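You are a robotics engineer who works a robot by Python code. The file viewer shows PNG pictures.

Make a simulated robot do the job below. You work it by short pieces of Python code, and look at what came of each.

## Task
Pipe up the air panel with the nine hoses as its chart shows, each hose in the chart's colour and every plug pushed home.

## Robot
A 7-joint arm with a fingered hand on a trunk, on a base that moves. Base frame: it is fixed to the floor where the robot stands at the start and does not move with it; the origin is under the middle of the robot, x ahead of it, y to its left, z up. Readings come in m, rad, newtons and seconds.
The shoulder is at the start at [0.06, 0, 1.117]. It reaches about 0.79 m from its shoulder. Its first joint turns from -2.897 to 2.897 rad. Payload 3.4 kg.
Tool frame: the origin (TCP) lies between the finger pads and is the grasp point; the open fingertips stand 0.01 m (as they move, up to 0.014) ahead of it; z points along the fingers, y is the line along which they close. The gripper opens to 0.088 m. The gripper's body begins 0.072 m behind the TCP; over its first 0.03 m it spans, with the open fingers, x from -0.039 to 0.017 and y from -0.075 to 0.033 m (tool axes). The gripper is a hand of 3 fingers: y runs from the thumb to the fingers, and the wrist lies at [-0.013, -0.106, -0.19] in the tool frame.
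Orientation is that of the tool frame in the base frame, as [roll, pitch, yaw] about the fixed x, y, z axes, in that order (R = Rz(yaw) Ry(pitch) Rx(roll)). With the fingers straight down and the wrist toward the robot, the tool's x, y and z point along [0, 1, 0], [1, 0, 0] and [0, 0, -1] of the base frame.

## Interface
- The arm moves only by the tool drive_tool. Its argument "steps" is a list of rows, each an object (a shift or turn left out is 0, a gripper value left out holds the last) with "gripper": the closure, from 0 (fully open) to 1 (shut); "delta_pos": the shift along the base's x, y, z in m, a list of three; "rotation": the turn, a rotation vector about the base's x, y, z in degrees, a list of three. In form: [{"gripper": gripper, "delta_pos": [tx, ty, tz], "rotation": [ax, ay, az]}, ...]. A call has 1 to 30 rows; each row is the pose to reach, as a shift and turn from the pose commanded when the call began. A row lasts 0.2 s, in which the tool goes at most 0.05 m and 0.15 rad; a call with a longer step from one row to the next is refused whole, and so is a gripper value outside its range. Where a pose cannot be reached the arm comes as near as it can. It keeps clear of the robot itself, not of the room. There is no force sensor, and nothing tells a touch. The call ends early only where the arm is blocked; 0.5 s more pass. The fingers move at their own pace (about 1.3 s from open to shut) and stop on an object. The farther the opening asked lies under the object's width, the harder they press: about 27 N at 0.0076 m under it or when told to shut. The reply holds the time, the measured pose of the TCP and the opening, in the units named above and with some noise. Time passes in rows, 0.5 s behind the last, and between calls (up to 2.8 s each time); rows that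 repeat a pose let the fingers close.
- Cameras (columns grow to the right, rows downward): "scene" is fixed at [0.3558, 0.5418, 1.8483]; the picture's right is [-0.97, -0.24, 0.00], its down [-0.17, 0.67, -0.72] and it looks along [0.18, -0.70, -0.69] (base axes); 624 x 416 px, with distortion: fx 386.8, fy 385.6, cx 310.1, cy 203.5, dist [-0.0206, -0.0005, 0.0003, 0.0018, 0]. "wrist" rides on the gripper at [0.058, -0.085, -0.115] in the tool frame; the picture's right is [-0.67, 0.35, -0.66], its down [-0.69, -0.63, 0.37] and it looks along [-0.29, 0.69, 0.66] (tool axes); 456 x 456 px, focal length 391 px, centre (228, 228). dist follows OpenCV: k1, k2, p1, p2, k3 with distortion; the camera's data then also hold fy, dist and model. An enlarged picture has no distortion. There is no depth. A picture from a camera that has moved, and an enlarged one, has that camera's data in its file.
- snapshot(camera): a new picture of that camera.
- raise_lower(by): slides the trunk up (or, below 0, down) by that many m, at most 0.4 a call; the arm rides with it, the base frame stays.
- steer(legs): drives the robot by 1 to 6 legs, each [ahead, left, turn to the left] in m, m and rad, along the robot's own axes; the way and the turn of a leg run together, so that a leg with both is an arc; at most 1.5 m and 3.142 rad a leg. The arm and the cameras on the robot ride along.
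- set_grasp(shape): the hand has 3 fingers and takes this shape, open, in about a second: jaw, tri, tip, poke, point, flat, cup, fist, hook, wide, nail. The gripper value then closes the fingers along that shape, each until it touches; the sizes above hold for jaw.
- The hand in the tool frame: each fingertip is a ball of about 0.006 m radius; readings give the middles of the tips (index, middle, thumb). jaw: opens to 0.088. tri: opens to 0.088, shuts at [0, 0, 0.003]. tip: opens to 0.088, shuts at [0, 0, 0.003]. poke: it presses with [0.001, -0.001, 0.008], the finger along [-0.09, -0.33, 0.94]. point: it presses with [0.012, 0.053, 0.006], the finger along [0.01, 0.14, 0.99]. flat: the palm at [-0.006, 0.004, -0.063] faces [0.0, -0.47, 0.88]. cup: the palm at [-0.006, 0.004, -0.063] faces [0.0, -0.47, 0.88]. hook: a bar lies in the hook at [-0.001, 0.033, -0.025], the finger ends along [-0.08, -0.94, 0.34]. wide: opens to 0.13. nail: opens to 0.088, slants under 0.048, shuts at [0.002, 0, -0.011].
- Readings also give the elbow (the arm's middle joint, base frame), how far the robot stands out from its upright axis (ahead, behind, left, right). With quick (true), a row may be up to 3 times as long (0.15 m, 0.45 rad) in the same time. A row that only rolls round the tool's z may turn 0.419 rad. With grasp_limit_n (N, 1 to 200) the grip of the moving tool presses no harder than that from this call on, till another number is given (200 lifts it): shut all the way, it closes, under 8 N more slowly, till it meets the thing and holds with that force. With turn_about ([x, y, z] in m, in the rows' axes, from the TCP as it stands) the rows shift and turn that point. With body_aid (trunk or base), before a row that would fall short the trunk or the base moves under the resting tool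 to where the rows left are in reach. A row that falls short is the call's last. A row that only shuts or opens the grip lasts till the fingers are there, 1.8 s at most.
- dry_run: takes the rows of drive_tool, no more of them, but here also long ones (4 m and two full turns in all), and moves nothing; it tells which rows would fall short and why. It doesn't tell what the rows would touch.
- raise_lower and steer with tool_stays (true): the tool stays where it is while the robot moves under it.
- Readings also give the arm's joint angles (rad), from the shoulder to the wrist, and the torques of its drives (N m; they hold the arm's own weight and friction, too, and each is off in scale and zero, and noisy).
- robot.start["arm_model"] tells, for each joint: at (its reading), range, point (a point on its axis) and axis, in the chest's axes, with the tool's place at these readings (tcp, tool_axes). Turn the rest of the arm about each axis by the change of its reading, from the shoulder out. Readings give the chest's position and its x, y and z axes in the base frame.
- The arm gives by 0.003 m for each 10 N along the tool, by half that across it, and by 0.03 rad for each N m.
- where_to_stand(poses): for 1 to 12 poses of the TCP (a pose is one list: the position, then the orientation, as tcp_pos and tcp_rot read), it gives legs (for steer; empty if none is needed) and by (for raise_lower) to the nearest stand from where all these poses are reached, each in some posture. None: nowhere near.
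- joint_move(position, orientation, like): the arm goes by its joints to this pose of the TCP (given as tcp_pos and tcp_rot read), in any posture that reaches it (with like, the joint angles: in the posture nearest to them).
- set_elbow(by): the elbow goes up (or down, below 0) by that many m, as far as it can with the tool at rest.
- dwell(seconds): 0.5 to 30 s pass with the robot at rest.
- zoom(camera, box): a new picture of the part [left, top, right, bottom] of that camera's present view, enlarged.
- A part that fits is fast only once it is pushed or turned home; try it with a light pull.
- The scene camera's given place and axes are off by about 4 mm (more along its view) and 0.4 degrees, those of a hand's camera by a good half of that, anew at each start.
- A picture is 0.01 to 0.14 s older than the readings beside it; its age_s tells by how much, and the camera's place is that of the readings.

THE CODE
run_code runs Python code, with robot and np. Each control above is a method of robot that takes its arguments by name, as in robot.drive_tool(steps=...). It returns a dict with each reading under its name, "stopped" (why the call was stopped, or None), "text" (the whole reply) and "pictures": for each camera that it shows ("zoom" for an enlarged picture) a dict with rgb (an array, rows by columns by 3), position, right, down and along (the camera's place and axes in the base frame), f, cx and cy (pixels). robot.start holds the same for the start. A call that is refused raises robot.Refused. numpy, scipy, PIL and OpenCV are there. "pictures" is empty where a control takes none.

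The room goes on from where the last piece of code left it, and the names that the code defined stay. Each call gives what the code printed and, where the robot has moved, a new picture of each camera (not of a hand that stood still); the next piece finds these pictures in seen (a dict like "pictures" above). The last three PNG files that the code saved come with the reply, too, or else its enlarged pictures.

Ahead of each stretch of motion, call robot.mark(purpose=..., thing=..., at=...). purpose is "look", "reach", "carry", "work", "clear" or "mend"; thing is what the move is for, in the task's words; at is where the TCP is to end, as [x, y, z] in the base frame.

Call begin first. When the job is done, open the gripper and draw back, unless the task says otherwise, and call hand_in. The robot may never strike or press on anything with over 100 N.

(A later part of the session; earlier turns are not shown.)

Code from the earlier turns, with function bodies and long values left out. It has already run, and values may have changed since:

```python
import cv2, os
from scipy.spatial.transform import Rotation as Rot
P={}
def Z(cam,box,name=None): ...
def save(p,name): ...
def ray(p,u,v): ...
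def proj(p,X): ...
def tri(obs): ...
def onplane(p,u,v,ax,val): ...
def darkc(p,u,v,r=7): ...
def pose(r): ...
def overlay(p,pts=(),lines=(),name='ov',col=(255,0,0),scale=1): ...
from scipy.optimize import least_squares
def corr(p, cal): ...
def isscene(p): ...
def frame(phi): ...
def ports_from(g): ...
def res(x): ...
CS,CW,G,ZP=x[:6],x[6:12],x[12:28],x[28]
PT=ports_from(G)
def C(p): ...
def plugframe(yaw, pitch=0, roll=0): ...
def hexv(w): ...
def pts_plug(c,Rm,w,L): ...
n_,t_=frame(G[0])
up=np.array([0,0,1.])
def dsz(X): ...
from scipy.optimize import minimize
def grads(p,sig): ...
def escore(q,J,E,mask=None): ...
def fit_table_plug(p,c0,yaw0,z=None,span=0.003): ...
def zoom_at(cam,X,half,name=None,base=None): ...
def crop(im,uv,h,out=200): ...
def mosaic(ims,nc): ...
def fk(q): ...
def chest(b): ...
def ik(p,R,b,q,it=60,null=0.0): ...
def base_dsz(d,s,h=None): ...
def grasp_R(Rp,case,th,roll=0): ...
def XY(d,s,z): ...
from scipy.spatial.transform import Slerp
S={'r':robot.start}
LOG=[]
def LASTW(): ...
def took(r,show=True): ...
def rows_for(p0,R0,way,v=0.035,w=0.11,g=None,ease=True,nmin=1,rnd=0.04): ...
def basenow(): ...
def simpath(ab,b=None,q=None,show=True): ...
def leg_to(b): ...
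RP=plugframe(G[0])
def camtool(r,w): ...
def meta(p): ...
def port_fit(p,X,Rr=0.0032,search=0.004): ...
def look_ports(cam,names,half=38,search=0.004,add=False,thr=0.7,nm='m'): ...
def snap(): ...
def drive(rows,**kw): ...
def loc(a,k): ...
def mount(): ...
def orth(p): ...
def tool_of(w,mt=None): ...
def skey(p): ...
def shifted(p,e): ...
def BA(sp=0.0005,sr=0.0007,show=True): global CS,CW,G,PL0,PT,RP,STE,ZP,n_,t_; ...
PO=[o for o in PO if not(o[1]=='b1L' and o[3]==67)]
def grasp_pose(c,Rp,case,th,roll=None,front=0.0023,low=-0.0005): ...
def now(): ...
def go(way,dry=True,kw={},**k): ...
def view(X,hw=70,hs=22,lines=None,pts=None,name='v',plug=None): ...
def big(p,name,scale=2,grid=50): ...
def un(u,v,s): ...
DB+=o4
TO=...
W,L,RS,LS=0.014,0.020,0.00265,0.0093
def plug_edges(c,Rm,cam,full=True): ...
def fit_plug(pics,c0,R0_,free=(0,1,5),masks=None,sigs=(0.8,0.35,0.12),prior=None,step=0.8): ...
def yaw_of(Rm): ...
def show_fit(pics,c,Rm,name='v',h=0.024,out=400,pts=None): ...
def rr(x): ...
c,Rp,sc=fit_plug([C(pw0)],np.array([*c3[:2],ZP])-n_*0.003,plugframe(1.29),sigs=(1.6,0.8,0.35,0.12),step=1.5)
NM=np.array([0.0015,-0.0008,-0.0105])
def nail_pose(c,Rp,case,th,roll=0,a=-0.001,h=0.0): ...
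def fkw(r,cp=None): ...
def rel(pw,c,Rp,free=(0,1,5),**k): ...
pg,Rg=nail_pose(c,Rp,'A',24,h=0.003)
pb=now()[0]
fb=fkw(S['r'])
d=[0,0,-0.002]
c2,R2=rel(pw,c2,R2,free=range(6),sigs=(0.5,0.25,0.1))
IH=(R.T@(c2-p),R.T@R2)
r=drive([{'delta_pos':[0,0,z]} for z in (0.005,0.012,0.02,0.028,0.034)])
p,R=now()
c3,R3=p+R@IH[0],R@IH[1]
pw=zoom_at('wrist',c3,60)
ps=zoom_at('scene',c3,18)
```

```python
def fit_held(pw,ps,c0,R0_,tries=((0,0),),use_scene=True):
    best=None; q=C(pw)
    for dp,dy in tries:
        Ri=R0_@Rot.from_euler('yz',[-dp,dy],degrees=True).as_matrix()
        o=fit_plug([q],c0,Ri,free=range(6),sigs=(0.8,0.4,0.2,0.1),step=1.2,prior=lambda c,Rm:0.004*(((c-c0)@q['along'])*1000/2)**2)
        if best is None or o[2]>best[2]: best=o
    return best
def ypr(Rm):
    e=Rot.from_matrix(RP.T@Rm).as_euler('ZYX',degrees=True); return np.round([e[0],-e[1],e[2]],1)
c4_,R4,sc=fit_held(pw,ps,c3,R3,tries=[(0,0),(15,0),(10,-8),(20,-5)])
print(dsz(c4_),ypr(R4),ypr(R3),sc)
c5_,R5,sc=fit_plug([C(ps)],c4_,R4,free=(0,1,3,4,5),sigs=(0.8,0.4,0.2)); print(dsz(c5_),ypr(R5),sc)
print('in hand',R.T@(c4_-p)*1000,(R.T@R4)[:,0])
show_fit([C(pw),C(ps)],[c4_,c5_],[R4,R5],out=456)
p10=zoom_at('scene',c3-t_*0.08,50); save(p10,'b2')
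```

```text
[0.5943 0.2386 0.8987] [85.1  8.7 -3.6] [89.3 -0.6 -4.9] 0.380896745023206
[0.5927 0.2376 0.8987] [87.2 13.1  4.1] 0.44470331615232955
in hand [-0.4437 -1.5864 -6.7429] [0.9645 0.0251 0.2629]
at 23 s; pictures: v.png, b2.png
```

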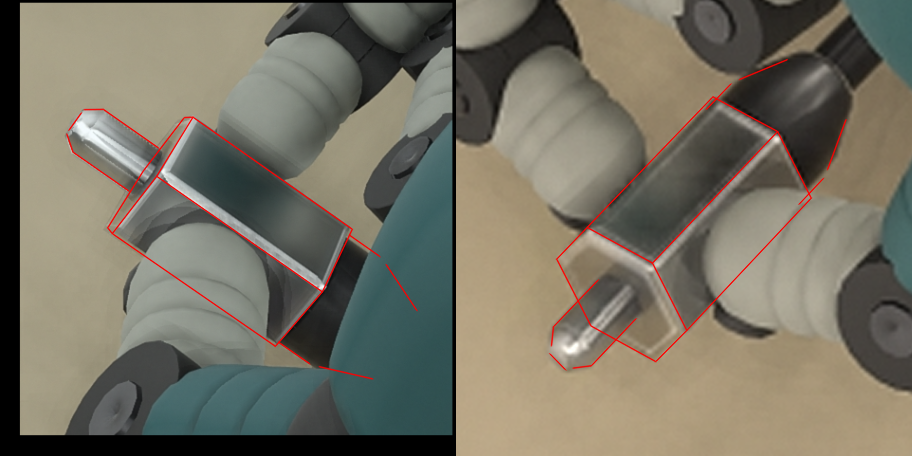

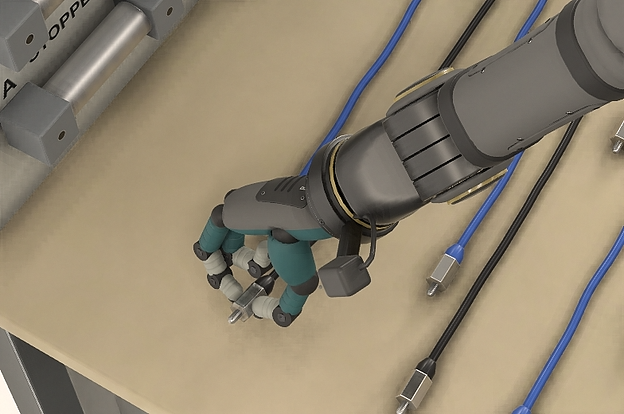

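```python
def fit_joint(pw,ps,c0,R0_,off0=np.zeros(3),sigs=(0.8,0.4,0.2,0.1),step=1.2,ws=0.7):
    qw=C(pw); qs=C(ps); E2=np.array([qs['right'],qs['down']]).T
    def un_(x): return c0+x[:3]/1000, R0_@Rot.from_rotvec(np.radians(3)*x[3:6]).as_matrix(), off0+E2@x[6:8]/1000
    x=np.zeros(8)
    for sg in sigs:
        Jw=grads(qw,max(0.8,sg*qw['f']/np.linalg.norm(c0-qw['position'])/1000)); Js=grads(qs,max(1.0,sg*qs['f']/np.linalg.norm(c0-qs['position'])/1000))
        def f(x):
            c,Rm,o=un_(x)
            return -escore(qw,Jw,plug_edges(c,Rm,qw['position']))-ws*escore(qs,Js,plug_edges(c+o,Rm,qs['position']))+0.002*(o@o)*1e6*min(1,sg*3)
        so=minimize(f,x,method='Nelder-Mead',options=dict(initial_simplex=np.vstack([x,x+np.eye(8)*step*min(1,sg*2)]),xatol=0.03,fatol=2e-4,maxfev=900,adaptive=True)); x=so.x
    return (*un_(x),-so.fun)
def held(tries=((0,0),),scene=True,hw=60,name='v',show=True):
    global IH
    p,R=now(); c0,R0_=p+R@IH[0],R@IH[1]
    pw=zoom_at('wrist',c0,hw); ps=zoom_at('scene',c0,18); best=None
    for dp,dy in tries:
        Ri=R0_@Rot.from_euler('yz',[-dp,dy],degrees=True).as_matrix()
        if scene: o=fit_joint(pw,ps,c0,Ri)
        else:
            o=fit_held(pw,ps,c0,Ri); o=(o[0],o[1],np.zeros(3),o[2])
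        if best is None or o[3]>best[3]: best=o
    c,Rm,o,sc=best; IH=(R.T@(c-p),R.T@Rm); a=IH[1][:,0]
    print('plug',dsz(c),'ypr',ypr(Rm),'off',np.round(o*1000,1),'sc',round(sc,2),'| in hand',np.round(IH[0]*1000,1),'tilt',round(np.degrees(np.arctan2(a[2],abs(a[0]))),1),'skew',round(np.degrees(np.arcsin(a[1])),1))
    if show: show_fit([C(pw),C(ps)],[c,c+o],[Rm,Rm],out=456,name=name)
    S['pw'],S['ps']=pw,ps
    return c,Rm
IH=(R.T@(c4_-p),R.T@R4)
held(tries=[(3,0)],name='v0')
r=drive([{'delta_pos':[0,0,z],'gripper':1.0} for z in (0.004,0.012,0.022,0.03)],grasp_limit_n=12); print(r['fingertips'])
held(tries=[(0,0),(10,0),(-8,0)]);
```

```text
plug [0.5945 0.2385 0.8983] ypr [84.9  8.5 -3.3] off [-1.8 -0.6  0.1] sc 0.64 | in hand [-0.6 -1.4 -6.4] tilt 15.4 skew 1.6
t 24.2 stopped None tcp dsz [0.5966 0.2415 0.9252] open 0.007 q [-0.674, 0.557, -0.312, 1.983, 2.363, 0.19, -1.639] tq [0.23, -10.58, -0.79, -4.17, -0.01, 0.31, 0.05]
[[0.0027, 0.0086, -0.0101], [-0.007, -0.0017, -0.0488], [0.0023, -0.0154, -0.0108]]
plug [0.5955 0.2372 0.9268] ypr [87.1 13.6 -2.7] off [-1.  -0.4  0.1] sc 0.72 | in hand [-1.2 -0.2 -4.8] tilt 10.3 skew -0.6
at 24 s; pictures: scene, wrist, v0.png, v.png
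```

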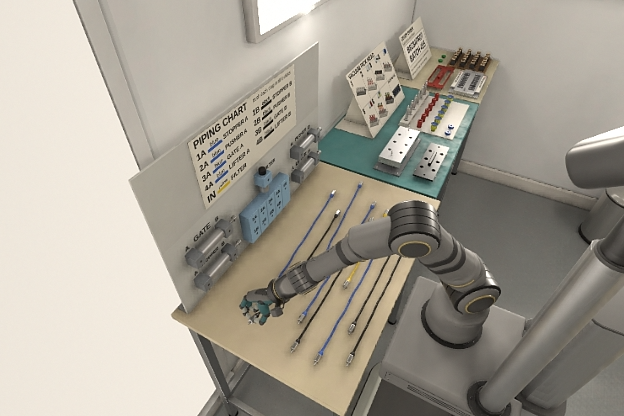

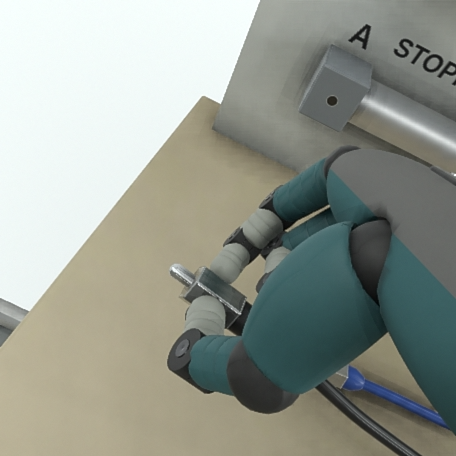

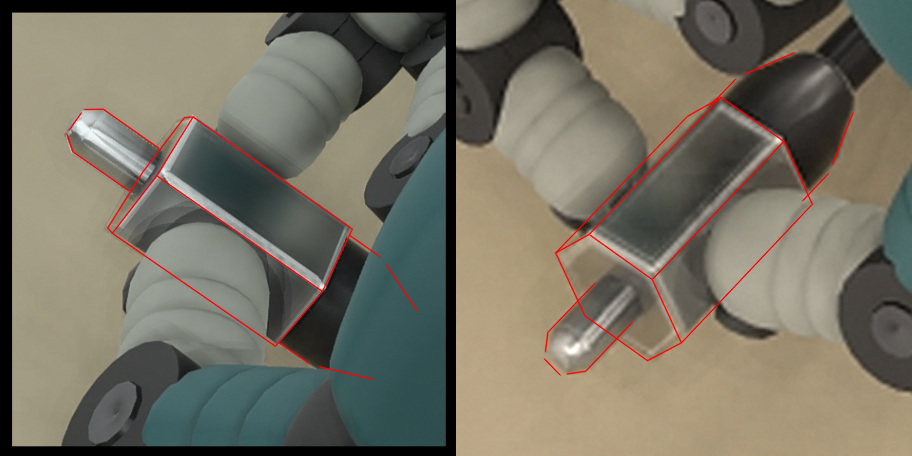

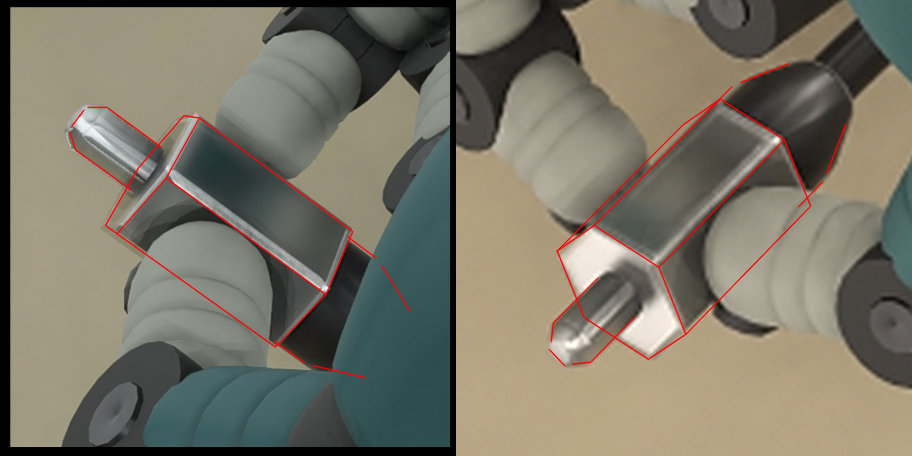

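```python
p,R=now(); w=C(S['w']); M=orth(w); o=np.array(w['position'])
ps=zoom_at('scene',o-M[:,2]*0.01+up*0.01,24); q=C(ps)
def boxlines(cn,M,h):
    V=[cn+M@(np.array([a,b,c])*h) for a in(-1,1) for b in(-1,1) for c in(-1,1)]
    return [(V[i],V[j]) for i in range(8) for j in range(i) if bin(i^j).count('1')==1]
overlay(q,pts=[o,np.array(S['w']['position'])],lines=boxlines(o-M[:,2]*0.014,M,np.array([0.012,0.012,0.011])),name='b2',scale=1.5)
print(R.T@(o-p))
```

```text
[ 0.0554 -0.0849 -0.1159]
at 24 s; pictures: b2.png
```

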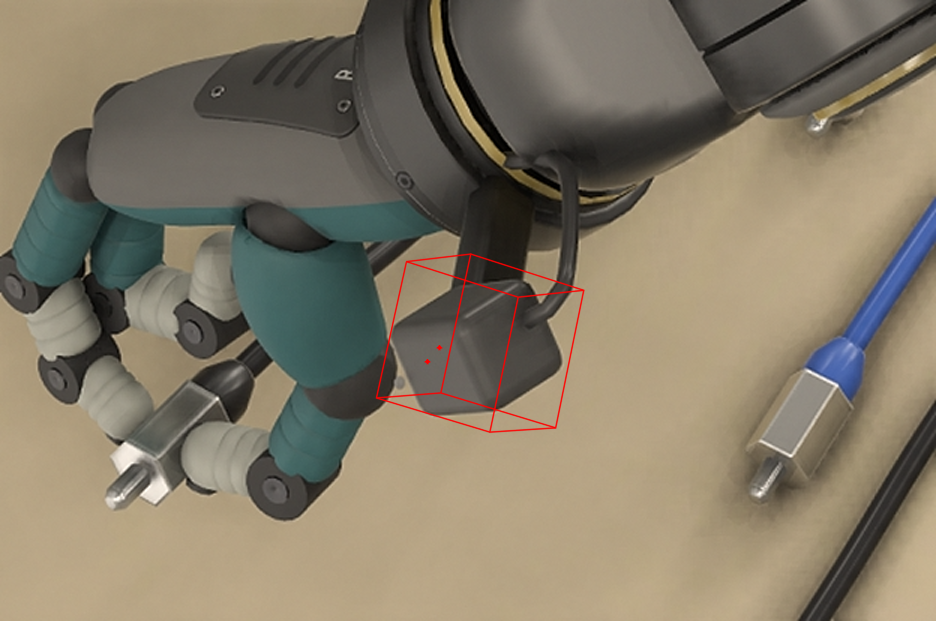

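```python
def ins_pose(port,gap,case,th,roll,skewfix=True,off=np.zeros(3),depth_pt=0.0193):
    """TCP pose that puts the stem's tip 'gap' before the port, the hand leaning back by th"""
    R=grasp_R(RP,case,th,roll)
    if skewfix:
        sk=np.arcsin(IH[1][1,0]); a=IH[1][:,0].copy(); a0=a.copy(); a0[1]=0; a0/=np.linalg.norm(a0)
        R=R@Rot.align_vectors([a0],[a])[0].as_matrix()
    tip=IH[0]+IH[1][:,0]*depth_pt
    return PT[port]-n_*gap+off-R@tip,R
pi_,Ri=ins_pose('STB',0.035,'A',19,25)
p,R=now(); Rm=Slerp([0,1],Rot.from_matrix([R,Ri]))(0.5).as_matrix()
way=[(XY(0.635,0.185,0.975),Rm),(pi_,Ri)]
rows,ab=rows_for(p,R,way,v=0.03,w=0.11); print(len(rows)); simpath(ab)
robot.mark(purpose='carry',thing='black hose, plug for STOPPER B',at=[float(a) for a in pi_])
r=go(way,v=0.03,w=0.11,rnd=0.08)
held(tries=[(0,0),(10,0)]);
```

```text
16
end q [ 0.18  0.91  0.62  1.28  2.22 -1.03 -0.7 ] err 0.0002 elbow [ 0.3647 -0.0021  1.254 ] wrist [0.6293 0.1223 1.1436] sw 0.5 margin [2.18 1.15 1.94 0.58 0.53 0.98 1.43]
t 27.9 stopped None tcp dsz [0.7034 0.1028 0.94  ] open 0.0071 q [-0.054, 0.831, 0.258, 1.283, 2.536, -0.918, -0.826] tq [-0.4, -12.45, 0.59, -5.14, -0.33, 0.04, 0.0]
  err mm [ 1.2  3.8 -0.3] deg [ 0.   -0.18 -0.15]
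plug [0.6988 0.1013 0.9395] ypr [-7.9 -1.9 18.4] off [ 1.5 -1.8  2.2] sc 0.59 | in hand [-3.7  2.2 -2.7] tilt 17.6 skew 7.2
at 28 s; pictures: scene, wrist, v.png
```

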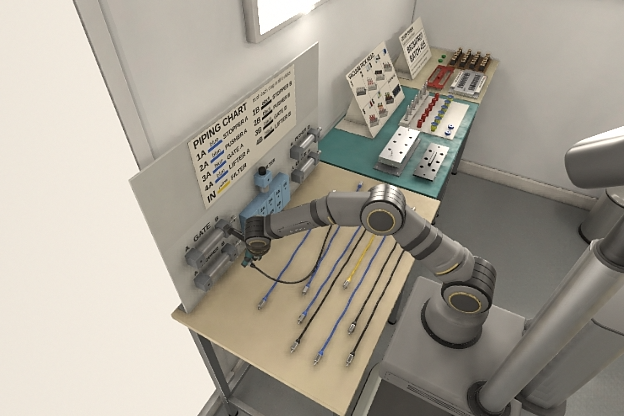

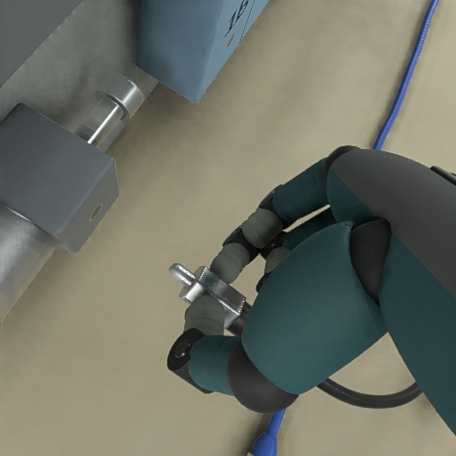

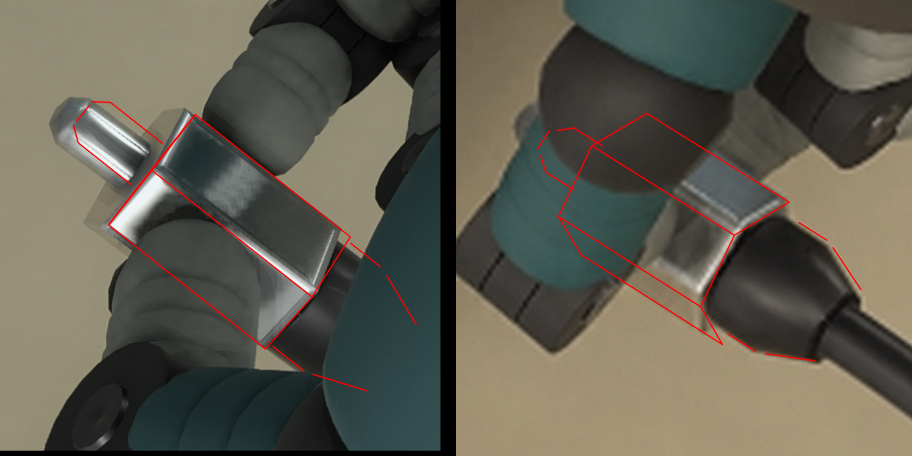

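```python
pA=Z('wrist',[158,245,254,341],'wA'); big(pA,'b1')
pB=zoom_at('scene',PT['STB']-n_*0.04,20,'sA'); big(pB,'b2',1.5)
oA=look_ports('wrist',['STB','1B'],search=0.006,half=38,nm='m',thr=0.5)
oS=look_ports('scene',['STB'],half=34,nm=None)
print(S['r']['fingertips'])
```

```text
STB 0.77 [1.39 3.01] | 1B 0.88 [3.93 2.98] | 
STB 0.92 [-0.09  0.26] | 
[[0.0027, 0.0086, -0.0101], [-0.007, -0.0017, -0.0488], [0.0023, -0.0154, -0.0108]]
at 28 s; pictures: b1.png, b2.png, m.png
```

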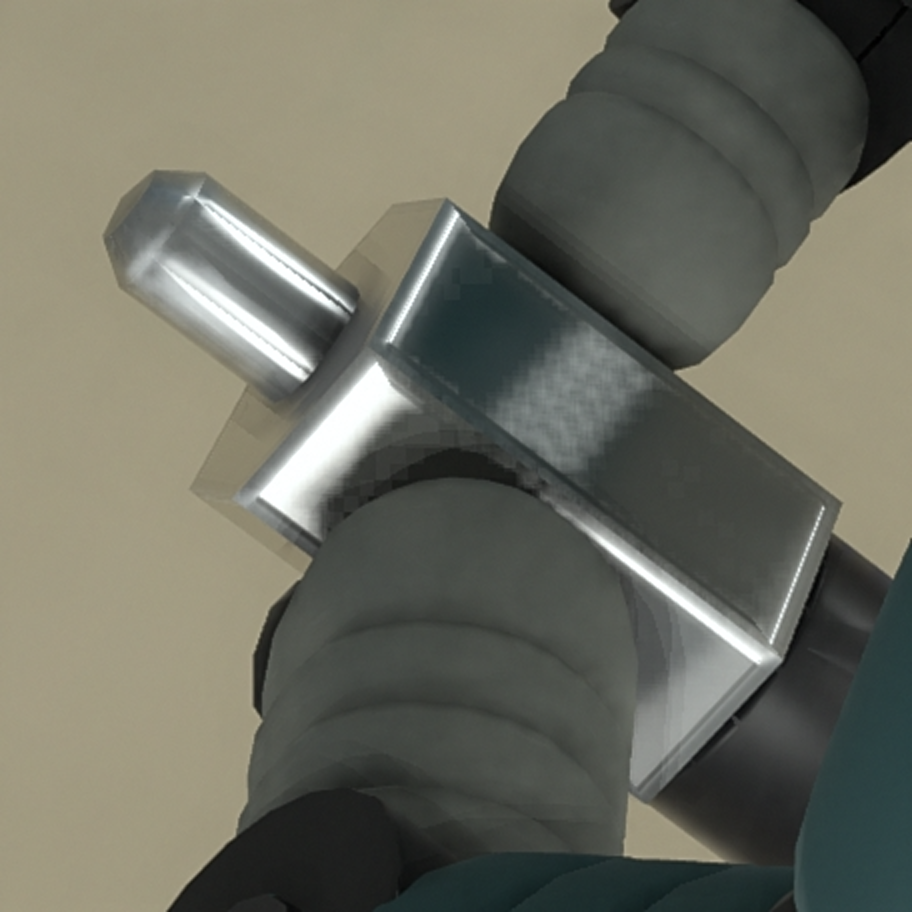

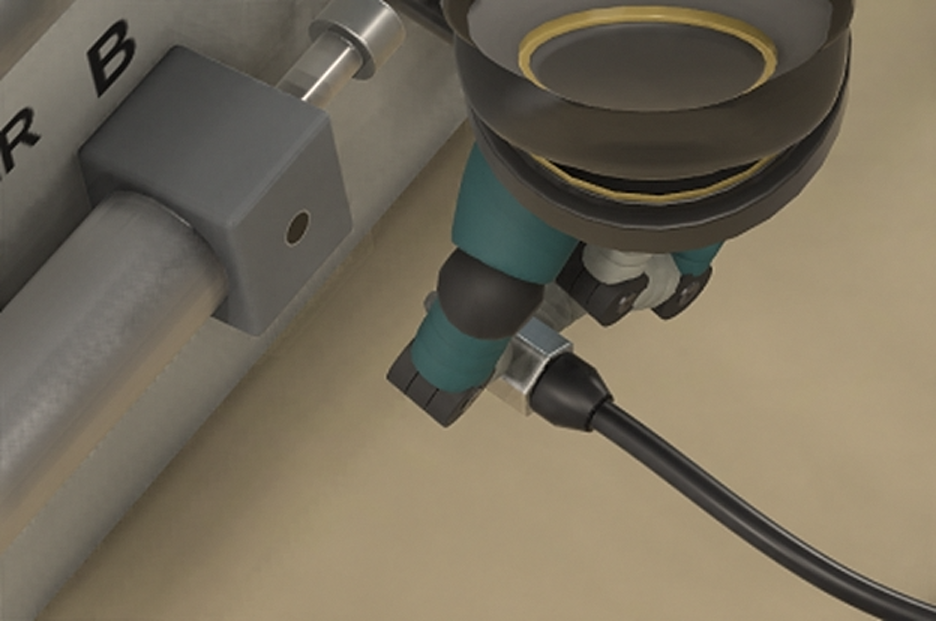

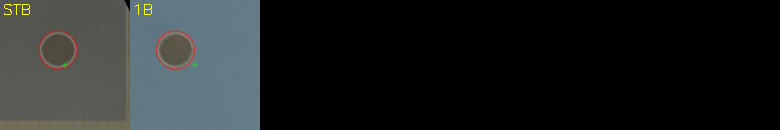

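```python
DB+=[(m,k,u,v,2.0) for m,k,u,v,_ in oA]
so=BA(sp=0.0007,sr=0.001)
def pfit(q,cs,s,c0,R0_,tip=None,w=None,l=None):
    def rr(x):
        Rm=R0_@Rot.from_rotvec(x[3:6]).as_matrix(); F,B=pts_plug(x[:3],Rm,W if w is None else x[6],L)
        o=[proj(q,(F if a=='f' else B)[k])-un(u,v,s) for a,k,u,v in cs]
        if tip is not None: o.append(proj(q,x[:3]+Rm[:,0]*0.0193)-un(*tip,s))
        return np.concatenate(o)
    s2=least_squares(rr,[*c0,0,0,0]+([W] if w else []),x_scale=0.001)
    return s2.x[:3],R0_@Rot.from_rotvec(s2.x[3:6]).as_matrix(),s2
cA=[('f',2,447,199),('f',1,371,346),('f',0,237,499),('f',5,190,489),('f',3,392,204),('b',2,842,502),('b',1,783,660),('b',0,648,802)]
p,R=now()
c,Rm,s2=pfit(C(pA),cA,2,p+R@IH[0],R@IH[1],tip=(130,204)); print(np.round(s2.fun,1))
IH=(R.T@(c-p),R.T@Rm); a=IH[1][:,0]
print(dsz(c),ypr(Rm),'in hand',IH[0]*1000,np.degrees(np.arctan2(a[2],a[0])),np.degrees(np.arcsin(a[1])))
print(pfit(C(pA),cA,2,c,Rm,tip=None,w=1)[2].x)
pC=zoom_at('scene',c,12,'sB')
show_fit([C(pA),C(pC)],c,Rm,out=456,pts=[c+Rm[:,0]*0.0193])
print('tip - port',dsz(c+Rm[:,0]*0.0193-PT['STB'])*1000)
```

```text
cost 31.4 378 max 2.4
cs [-0.0027  0.0009  0.006  -0.0022 -0.0059  0.0016] [0.0019 0.0014 0.0012 0.0012 0.0018 0.0011]
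cw [ 0.0032  0.0015 -0.0001  0.0012  0.002  -0.0008] [0.0003 0.0003 0.0005 0.0015 0.0012 0.0014]
g [-0.2554  0.7536 -0.0145  0.0439  0.9831  0.9311  0.7538  0.217   0.0973 -0.3022 -0.422   0.946   1.051   0.7539 -0.1023  1.0868] 
  [0.0019 0.0006 0.0013 0.0001 0.0007 0.0007 0.0006 0.0014 0.0013 0.0014 0.0017 0.0007 0.0007 0.0008 0.0012 0.0008]
zp 0.8684 0.0006
stations mm [[0.4, -0.3, 0.3, -0.3, -0.3, 0.4], [-0.1, -0.1, -0.3, 0.2, 0.3, -0.4], [0.4, 0.6, -0.2, 0.2, -0.2, -0.2], [-0.6, 0.1, -0.1, -0.0, 0.1, -0.1], [-0.3, -0.3, 0.4, -0.3, 0.1, 0.1]]
[ 1.2 -0.7  0.4  0.5 -0.6  0.5 -0.   1.1  1.   0.2 -0.1 -1.  -0.2 -1.  -1.2  0.6 -0.4 -0.2]
[0.7008 0.1026 0.9449] [-4.6  9.5 28.2] in hand [-0.3529 -1.1414 -6.1706] 8.698232788679254 -0.6143853090192021
[ 0.7041 -0.0777  0.9458 -0.0014 -0.004   0.004   0.0138]
tip - port [-34.0128   3.7881   2.0725]
at 28 s; pictures: v.png
```

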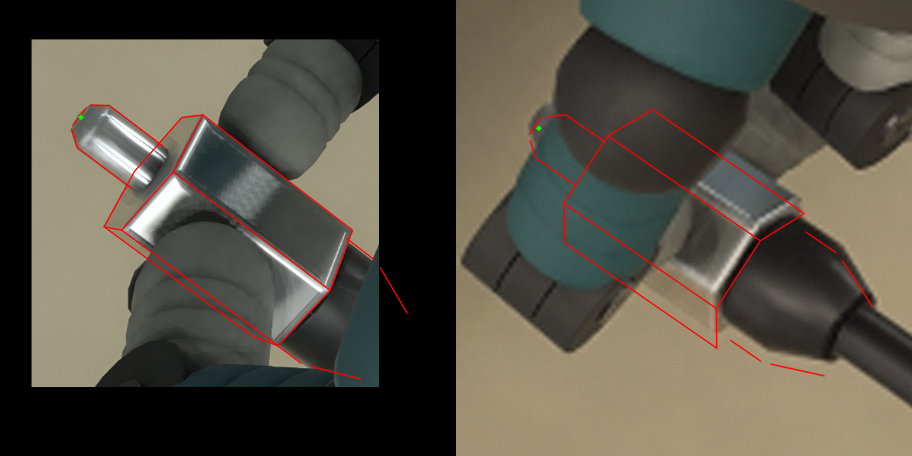

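```python
W,L,RS,LT=0.0136,0.0197,0.0026,0.0190
q=C(pB); 
Xa=onplane(q,*un(328,108,1.5),2,0.946+0.018)
def hit_d(q,u,v,d):
    o,dd=ray(q,u,v); return o+dd*(d-o@n_)/(dd@n_)
for uv in [(328,108),(353,228),(260,337),(222,222)]: print('face corner',dsz(hit_d(q,*un(*uv,1.5),G[6])-PT['STB'])*1000)
for uv in [(176,45),(80,157)]: print('rear top',dsz(onplane(q,*un(*uv,1.5),2,PT['STB'][2]+0.0175)-PT['STB'])*1000)
for uv in [(40,615),(465,130)]: print('panel foot',dsz(onplane(q,*un(*uv,1.5),2,ZP-0.0068)-PT['STB'])*1000)
def station(w=None):
    w=S['w'] if w is None else w
    st=sorted({skey(o[0]) for o in DB+PO+TO if not isscene(o[0])}|{skey(o[1]) for o in TO})
    return STE[st.index(skey(w))] if skey(w) in st else np.zeros(6)
def jfit(pw,cw,sw,ps,cs,ss,c0,R0_,tipw=None,tips=None,e=None):
    qw=C(shifted(pw,np.zeros(6) if e is None else e)); qs=C(ps) if ps is not None else None
    def rr(x):
        Rm=R0_@Rot.from_rotvec(x[3:6]).as_matrix(); F,B=pts_plug(x[:3],Rm,W*x[6],L*x[6]); T=x[:3]+Rm[:,0]*LT*x[6]
        o=[(proj(qw,(F if a=='f' else B)[k])-un(u,v,sw))/1.2 for a,k,u,v in cw]
        if tipw is not None: o.append((proj(qw,T)-un(*tipw,sw))/1.2)
        o+=[(proj(qs,(F if a=='f' else B)[k]+x[7:10])-un(u,v,ss))/1.5 for a,k,u,v in cs]
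        if tips is not None: o.append((proj(qs,T+x[7:10])-un(*tips,ss))/1.5)
        return np.concatenate(o+[[(x[6]-1)/0.005],x[7:10]/0.0006])
    s2=least_squares(rr,[*c0,0,0,0,1,0,0,0],x_scale=0.001)
    print('res',np.round(s2.fun,1))
    return s2.x[:3],R0_@Rot.from_rotvec(s2.x[3:6]).as_matrix()
e=station(); print(e*1000)
c,Rm=jfit(pA,cA,2,pB,[('b',1,550,359),('b',2,573,346),('b',0,526,391),('b',5,530,415)],1.5,c,Rm,tipw=(130,204),e=e)
p,R=tool_of(shifted(S['w'],e)); IH=(R.T@(c-p),R.T@Rm)
print(dsz(c),ypr(Rm),IH[0]*1000,'tip - port',dsz(c+Rm[:,0]*LT-PT['STB'])*1000)
```

```text
face corner [ -0.     -14.5441  20.4398]
face corner [  0.     -14.3735 -15.7121]
face corner [ -0.      15.3322 -16.0403]
face corner [ 0.     17.9405 21.83  ]
rear top [ 36.9395 -14.9508  17.5   ]
rear top [35.8397 15.8504 17.5   ]
panel foot [ 37.1121  53.7188 -84.4282]
panel foot [ 35.7149 -86.8908 -84.4282]
[-0.2957 -0.3085  0.4347 -0.2761  0.097   0.0515]
res [ 0.4  0.1  0.1  0.6 -0.1 -0.2  0.4  0.1  0.4  0.5 -0.2  0.   0.  -0.5 -0.2  0.  -0.7 -0.4  0.2 -0.5  0.4 -1.2  0.4  1.4 -1.3  0.1  0.3 -0.7  0.1 -0.3]
[0.7009 0.1026 0.9478] [-4.5  9.7 28.1] [ 0.5666 -2.5341 -8.0203] tip - port [-34.25     3.8073   4.966 ]
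at 28 s; pictures: none, as the robot has not moved
```

```python
S['e']=e
def now(): return tool_of(shifted(S['w'],S.get('e',np.zeros(6))))
_drive=drive
def drive(rows,**kw):
    S['e']=np.zeros(6); return _drive(rows,**kw)
def aim(port,gap,pitch,off=np.zeros(3),droll=0):
    """pose with the plug square in yaw, 'pitch' deg nose-up, its tip 'gap' before the port"""
    p,R=now(); a=R@IH[1][:,0]; at=n_*np.cos(np.radians(pitch))+up*np.sin(np.radians(pitch))
    R2=Rot.from_rotvec(at*np.radians(droll)).as_matrix()@Rot.align_vectors([at],[a])[0].as_matrix()@R
    return PT[port]-n_*gap+off-R2@(IH[0]+IH[1][:,0]*LT),R2
CAMC=np.array([0.061,-0.092,-0.122])
def camclear(p,R): return dsz(p+R@CAMC)+[0.016,0,0]
pi_,Ri=aim('STB',0.003,7)
print(camclear(pi_+n_*0.0125,Ri),G[6]+0.036)
robot.mark(purpose='carry',thing='black hose, plug for STOPPER B',at=[float(a) for a in pi_])
r=go([(pi_-n_*0.012,Ri),(pi_,Ri)],v=0.012,rnd=0.008)
p,R=now(); c=p+R@IH[0]; Rm=R@IH[1]
pA=zoom_at('wrist',c+Rm[:,0]*0.012,56); pB=zoom_at('scene',c+Rm[:,0]*0.012,14)
tp=[c+Rm[:,0]*LT,PT['STB']]
overlay(C(pA),pts=tp,name='b1',scale=2); overlay(C(pB),pts=tp,name='b2',scale=1.5)
```

```text
[0.786  0.1273 1.0956] 0.7897892334561383
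t 29.4 stopped None tcp dsz [0.7351 0.0968 0.936 ] open 0.0071 q [-0.005, 1.004, 0.349, 0.997, 2.503, -1.051, -1.002] tq [-0.09, -13.65, 1.2, -5.05, -0.22, 0.05, -0.06]
  err mm [ 0.5 -1.4  0.7] deg [ 0.3  -0.2   0.11]
at 29 s; pictures: scene, wrist, b1.png, b2.png
```

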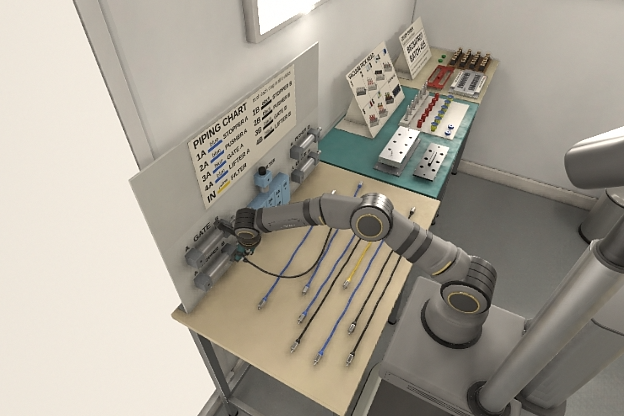

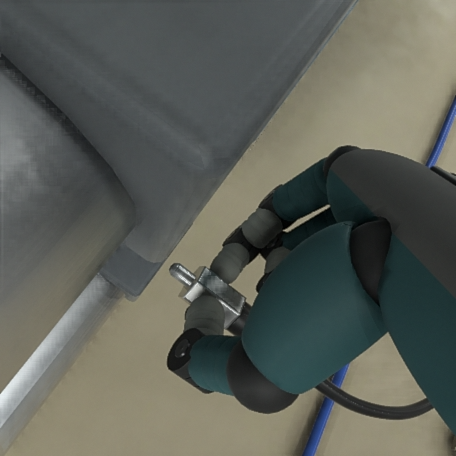

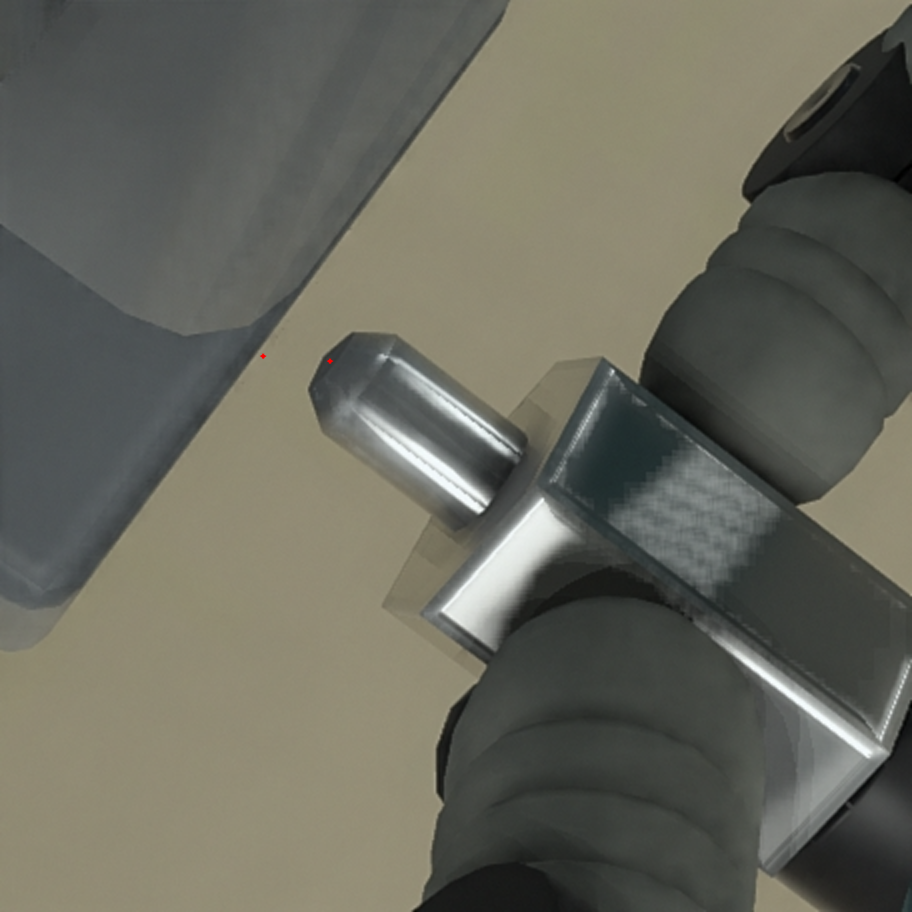

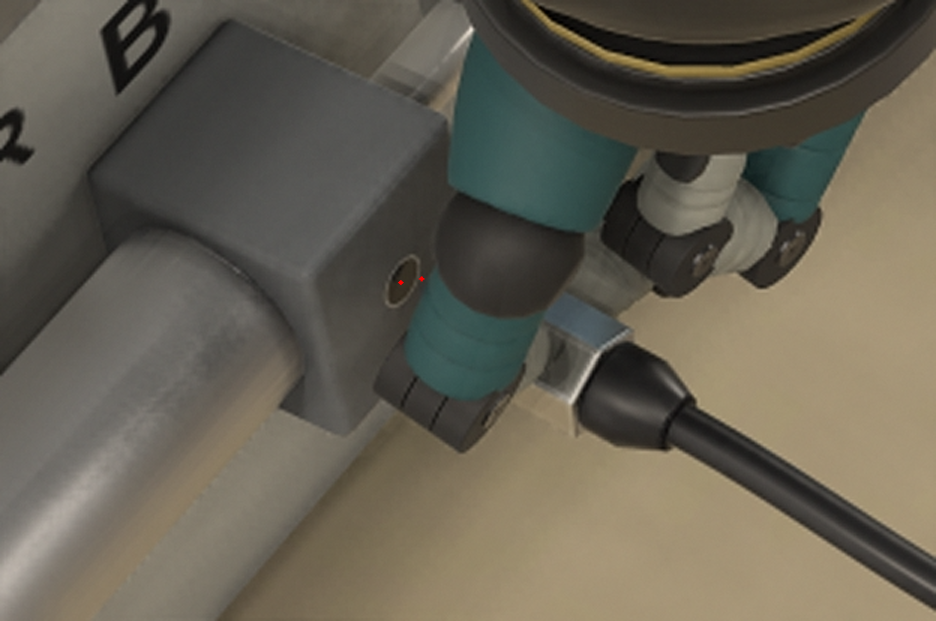

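```python
def fkpose(r):
    x,Rx,_,_=fk(r['joint angles']); cR=Rot.from_euler('z',r['robot x, y, heading'][2]).as_matrix()
    return np.array([*r['robot x, y, heading'][:2],1.1163])+cR@x
r1,r0=LOG[-1],LOG[-2]
p0_=tool_of(shifted(pA if False else P['wA'],e))[0]
cands={'cam':now()[0],'tcp':pose(r1)[0],'fk':p0_+fkpose(r1)-fkpose(r0),'cmd':pi_}
for k,v in cands.items(): print(k,np.round(dsz(v-pi_)*1000,1))
p,R=now(); qs=C(pB)
cs=[('b',1,604,346),('b',2,632,330),('b',0,573,401),('b',5,577,435)]
pm=np.mean(list(cands.values()),0)
def rr(x):
    F,B=pts_plug(pm+x+R@IH[0],R@IH[1],W,L)
    return np.concatenate([(proj(qs,B[k])-un(u,v,1.5))/2 for a,k,u,v in cs]+[x/0.0008])
s2=least_squares(rr,np.zeros(3),x_scale=0.001); print(dsz(s2.x)*1000,np.round(s2.fun,1))
print('tip - port',dsz(pm+s2.x+R@(IH[0]+IH[1][:,0]*LT)-PT['STB'])*1000)
uv,sc,off,im=port_fit(pB,PT['STB']); print(sc,off*1000)
```

```text
cam [ 0.5 -1.4  0.7]
tcp [ 1.5 -1.5  0.5]
fk [ 0.6 -1.6  0.8]
cmd [0. 0. 0.]
[-0.7998 -0.3521 -0.2579] [-0.6  0.8  0.5 -0.8  0.   0.3 -0.4 -0.4 -1.1 -0.2 -0.3]
tip - port [-3.1759 -1.5016  0.3101]
0.7286767 [ 0.     -0.2394 -0.0039]
at 29 s; pictures: none, as the robot has not moved
```

```python
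def mv(dl,**kw):
    """rows as (d,s,z) shifts in mm"""
    return drive([{'delta_pos':(XY(*a)/1000).tolist()} for a in dl],**kw)
def moved():
    r1,r0=LOG[-1],LOG[-2]; print('moved fk',np.round(dsz(fkpose(r1)-fkpose(r0))*1000,1),'tcp',np.round(dsz(pose(r1)[0]-pose(r0)[0])*1000,1))
robot.mark(purpose='work',thing='black hose, plug into STOPPER B',at=[float(a) for a in pi_+n_*0.0125])
r=mv([(0.5,1.4,-0.3),(2,1.4,-0.3),(4.5,1.4,-0.2),(7,1.4,0),(9,1.4,0.3)]); moved()
def pair(hw=56,hs=14,pts=True):
    p,R=now(); c=p+R@IH[0]; Rm=R@IH[1]
    pA=zoom_at('wrist',c+Rm[:,0]*0.006,hw); pB=zoom_at('scene',c+Rm[:,0]*0.006,hs)
    ims=[]
    for q in (C(pA),C(pB)):
        F,B=pts_plug(c,Rm,W,L)
        ims.append(overlay(q,pts=[c+Rm[:,0]*LT,*F[:3],*B[:3]] if pts else [],name=None))
    save(np.hstack([ims[0],cv2.resize(ims[1][:,105:519],(456,456))]),'v'); S['pw'],S['ps']=pA,pB
    return pA,pB
pair(); print(r['fingertips'])
```

```text
t 31.0 stopped None tcp dsz [0.7421 0.0978 0.9343] open 0.0071 q [-0.019, 1.051, 0.353, 0.911, 2.503, -1.086, -1.023] tq [0.15, -15.65, 1.16, -6.09, -0.51, 1.07, 0.11]
moved fk [7.9 2.5 0. ] tcp [ 7.   1.  -1.7]
[[0.0027, 0.0086, -0.0101], [-0.0072, -0.0016, -0.0489], [0.0023, -0.0154, -0.0108]]
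at 31 s; pictures: scene, wrist, v.png
```

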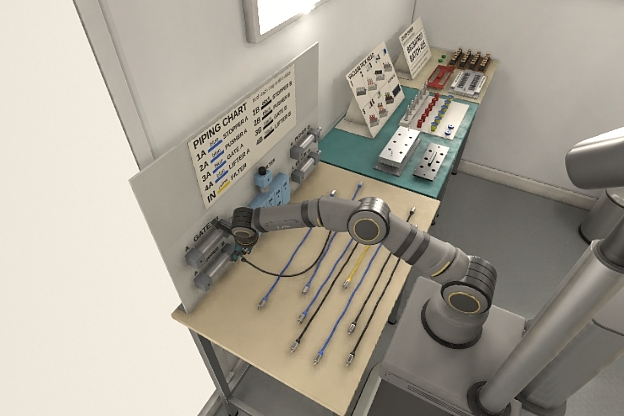

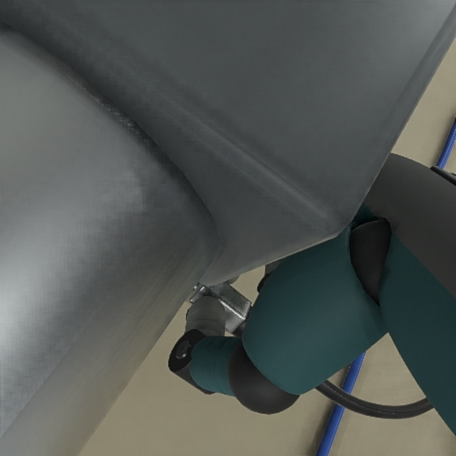

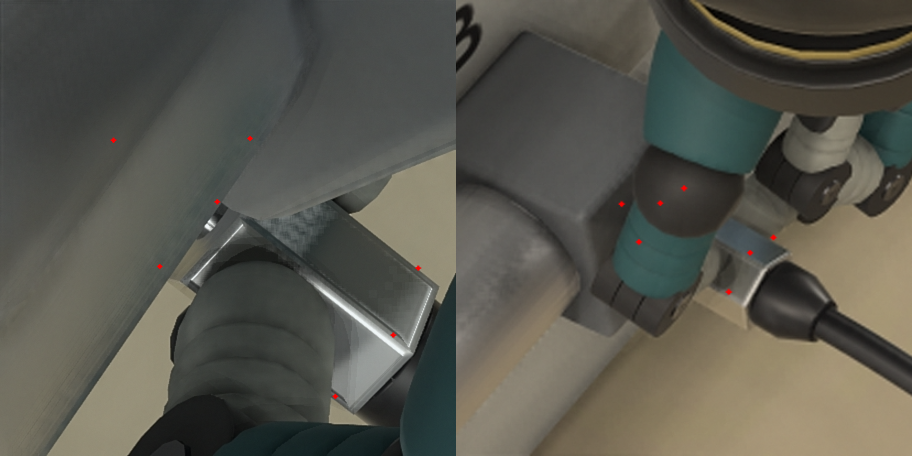

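```python
big(S['pw'],'b1'); big(S['ps'],'b2',1.5)
def jac(r):
    q=r['joint angles']; x,Rx,pts,axs=fk(q); cR=Rot.from_euler('z',r['robot x, y, heading'][2]).as_matrix()
    return (cR@np.cross(axs,x-pts).T)
J=jac(LOG[-1]); dt=np.array(LOG[-1]['joint torques'])-np.array(LOG[-2]['joint torques'])
print(dt, np.round(dsz(J.T),2).T)
print(dsz(np.linalg.lstsq(J.T,dt,rcond=None)[0]))
```

```text
[ 0.24 -2.   -0.04 -1.04 -0.29  1.02  0.17] [[ 0.08 -0.18 -0.05 -0.28 -0.07  0.19  0.03]
 [-0.6  -0.    0.45  0.05  0.16  0.1  -0.01]
 [-0.   -0.6   0.06 -0.35 -0.04  0.05  0.01]]
[2.6952 0.053  2.1298]
at 31 s; pictures: b1.png, b2.png
```

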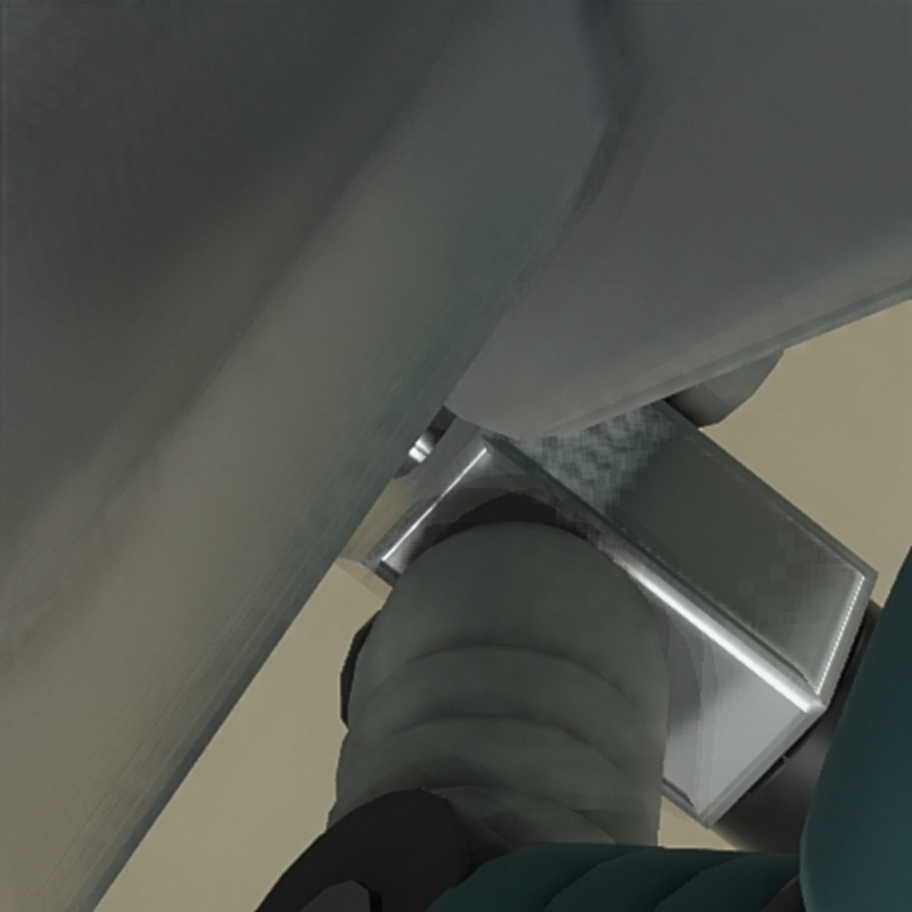

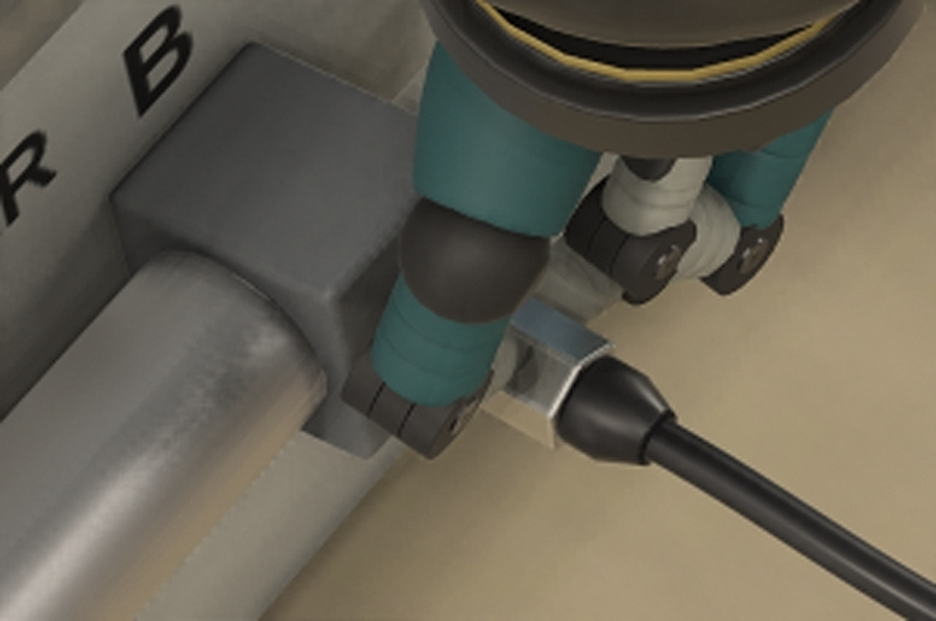

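```python
p,R=now()
c,Rm=jfit(S['pw'],[('f',1,480,437),('f',0,365,562),('b',2,878,573),('b',1,826,708),('b',0,708,827)],2,S['ps'],[('b',1,583,363),('b',2,613,345),('b',0,552,416),('b',5,555,448)],1.5,p+R@IH[0],R@IH[1])
print(dsz(c),ypr(Rm),R.T@(c-p)*1000,IH[0]*1000,'tip - port',dsz(c+Rm[:,0]*LT-PT['STB'])*1000)
print('cam',np.round(dsz(p-pi_)*1000,1),'tcp',np.round(dsz(pose(S['r'])[0]-pi_)*1000,1))
print(S['r']['text'])
```

```text
res [ 0.3  0.   0.3  0.2 -0.4  0.7 -0.4 -0.5  0.3 -0.4 -0.9  0.2  0.4 -1.1 -0.2  0.3  0.3  0.2  0.8 -1.   0.2 -0.5]
[0.7387 0.0967 0.9429] [-1.1  6.4 27.3] [-2.6897 -1.5725 -7.1287] [ 0.5666 -2.5341 -8.0203] tip - port [ 3.818  -0.9871 -0.9262]
cam [ 9.7 -0.3  1.3] tcp [ 8.5 -0.5 -1.2]
t: 31.0
tcp_pos: [0.7427, -0.0928, 0.9343]
tcp_rot: [-2.692, -0.256, -0.333]
opening: 0.0071
shape: nail
fingertips: [[0.0027, 0.0086, -0.0101], [-0.0072, -0.0016, -0.0489], [0.0023, -0.0154, -0.0108]]
joint angles: [-0.019, 1.051, 0.353, 0.911, 2.503, -1.086, -1.023]
joint torques: [0.15, -15.65, 1.16, -6.09, -0.51, 1.07, 0.11]
elbow: [0.3799, -0.0693, 1.216]
joints allow a turn about the tool's z of: [0.175, -2.967]
trunk travel left (down, up): [-0.59, 0.0]
robot x, y, heading: [0.0821, -0.0041, -0.25]
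stands out: [0.696, 0.278, 0.276, 0.278]
chest position: [0.0837, -0.0083, 1.1159]
chest axes: [[0.9688, -0.248, 0.0004], [0.248, 0.9688, -0.0006], [-0.0002, 0.0007, 1.0]]
at 31 s; pictures: none, as the robot has not moved
```

```python
IH=(R.T@(c-p),R.T@Rm)
rows=[{'gripper':1.0},{'gripper':1.0}]+[{'delta_pos':(XY(*a)/1000).tolist()} for a in [(1.3,0.2,0.2),(2.7,0.4,0.4),(4,0.5,0.5)]]
r=drive(rows,grasp_limit_n=25); moved(); print(r['fingertips'])
def force(r1,r0):
    J=jac(r1); dt=np.array(r1['joint torques'])-np.array(r0['joint torques']); w=np.array([1,0.5,1,1,2,2,2])
    return np.round(dsz(np.linalg.lstsq(J.T*w[:,None],dt*w,rcond=None)[0]),1)
print('force',force(r,LOG[-3]))
pair();
```

```text
t 32.4 stopped None tcp dsz [0.7438 0.0982 0.9352] open 0.0055 q [-0.023, 1.07, 0.353, 0.88, 2.503, -1.1, -1.03] tq [-0.24, -15.64, 1.27, -7.66, -0.73, 2.05, 0.16]
moved fk [ 2.2 -0.7 -1.5] tcp [1.8 0.4 0.9]
[[0.0027, 0.0086, -0.0101], [-0.0072, -0.0016, -0.0489], [0.0009, -0.0123, -0.0112]]
force [ 9.9  1.4 -0. ]
at 32 s; pictures: scene, wrist, v.png
```

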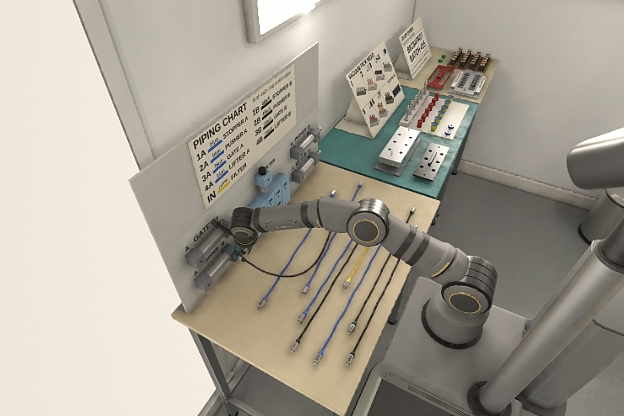

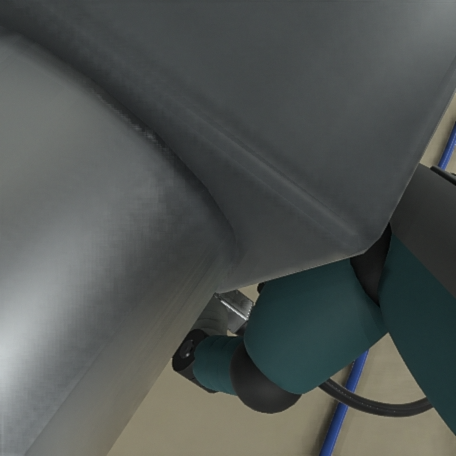

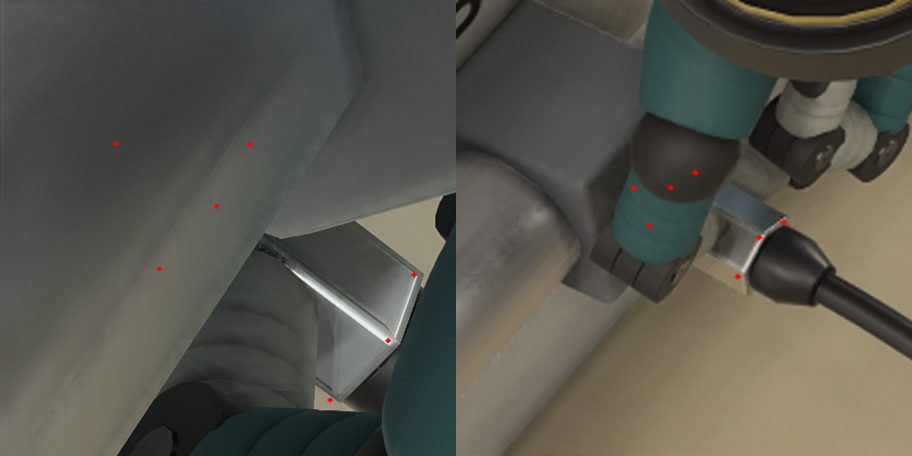

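```python
big(S['pw'],'b1'); 
pB=zoom_at('scene',PT['STB']-n_*0.02,10); big(pB,'b2',1.5)
```

```text
at 32 s; pictures: b1.png, b2.png
```

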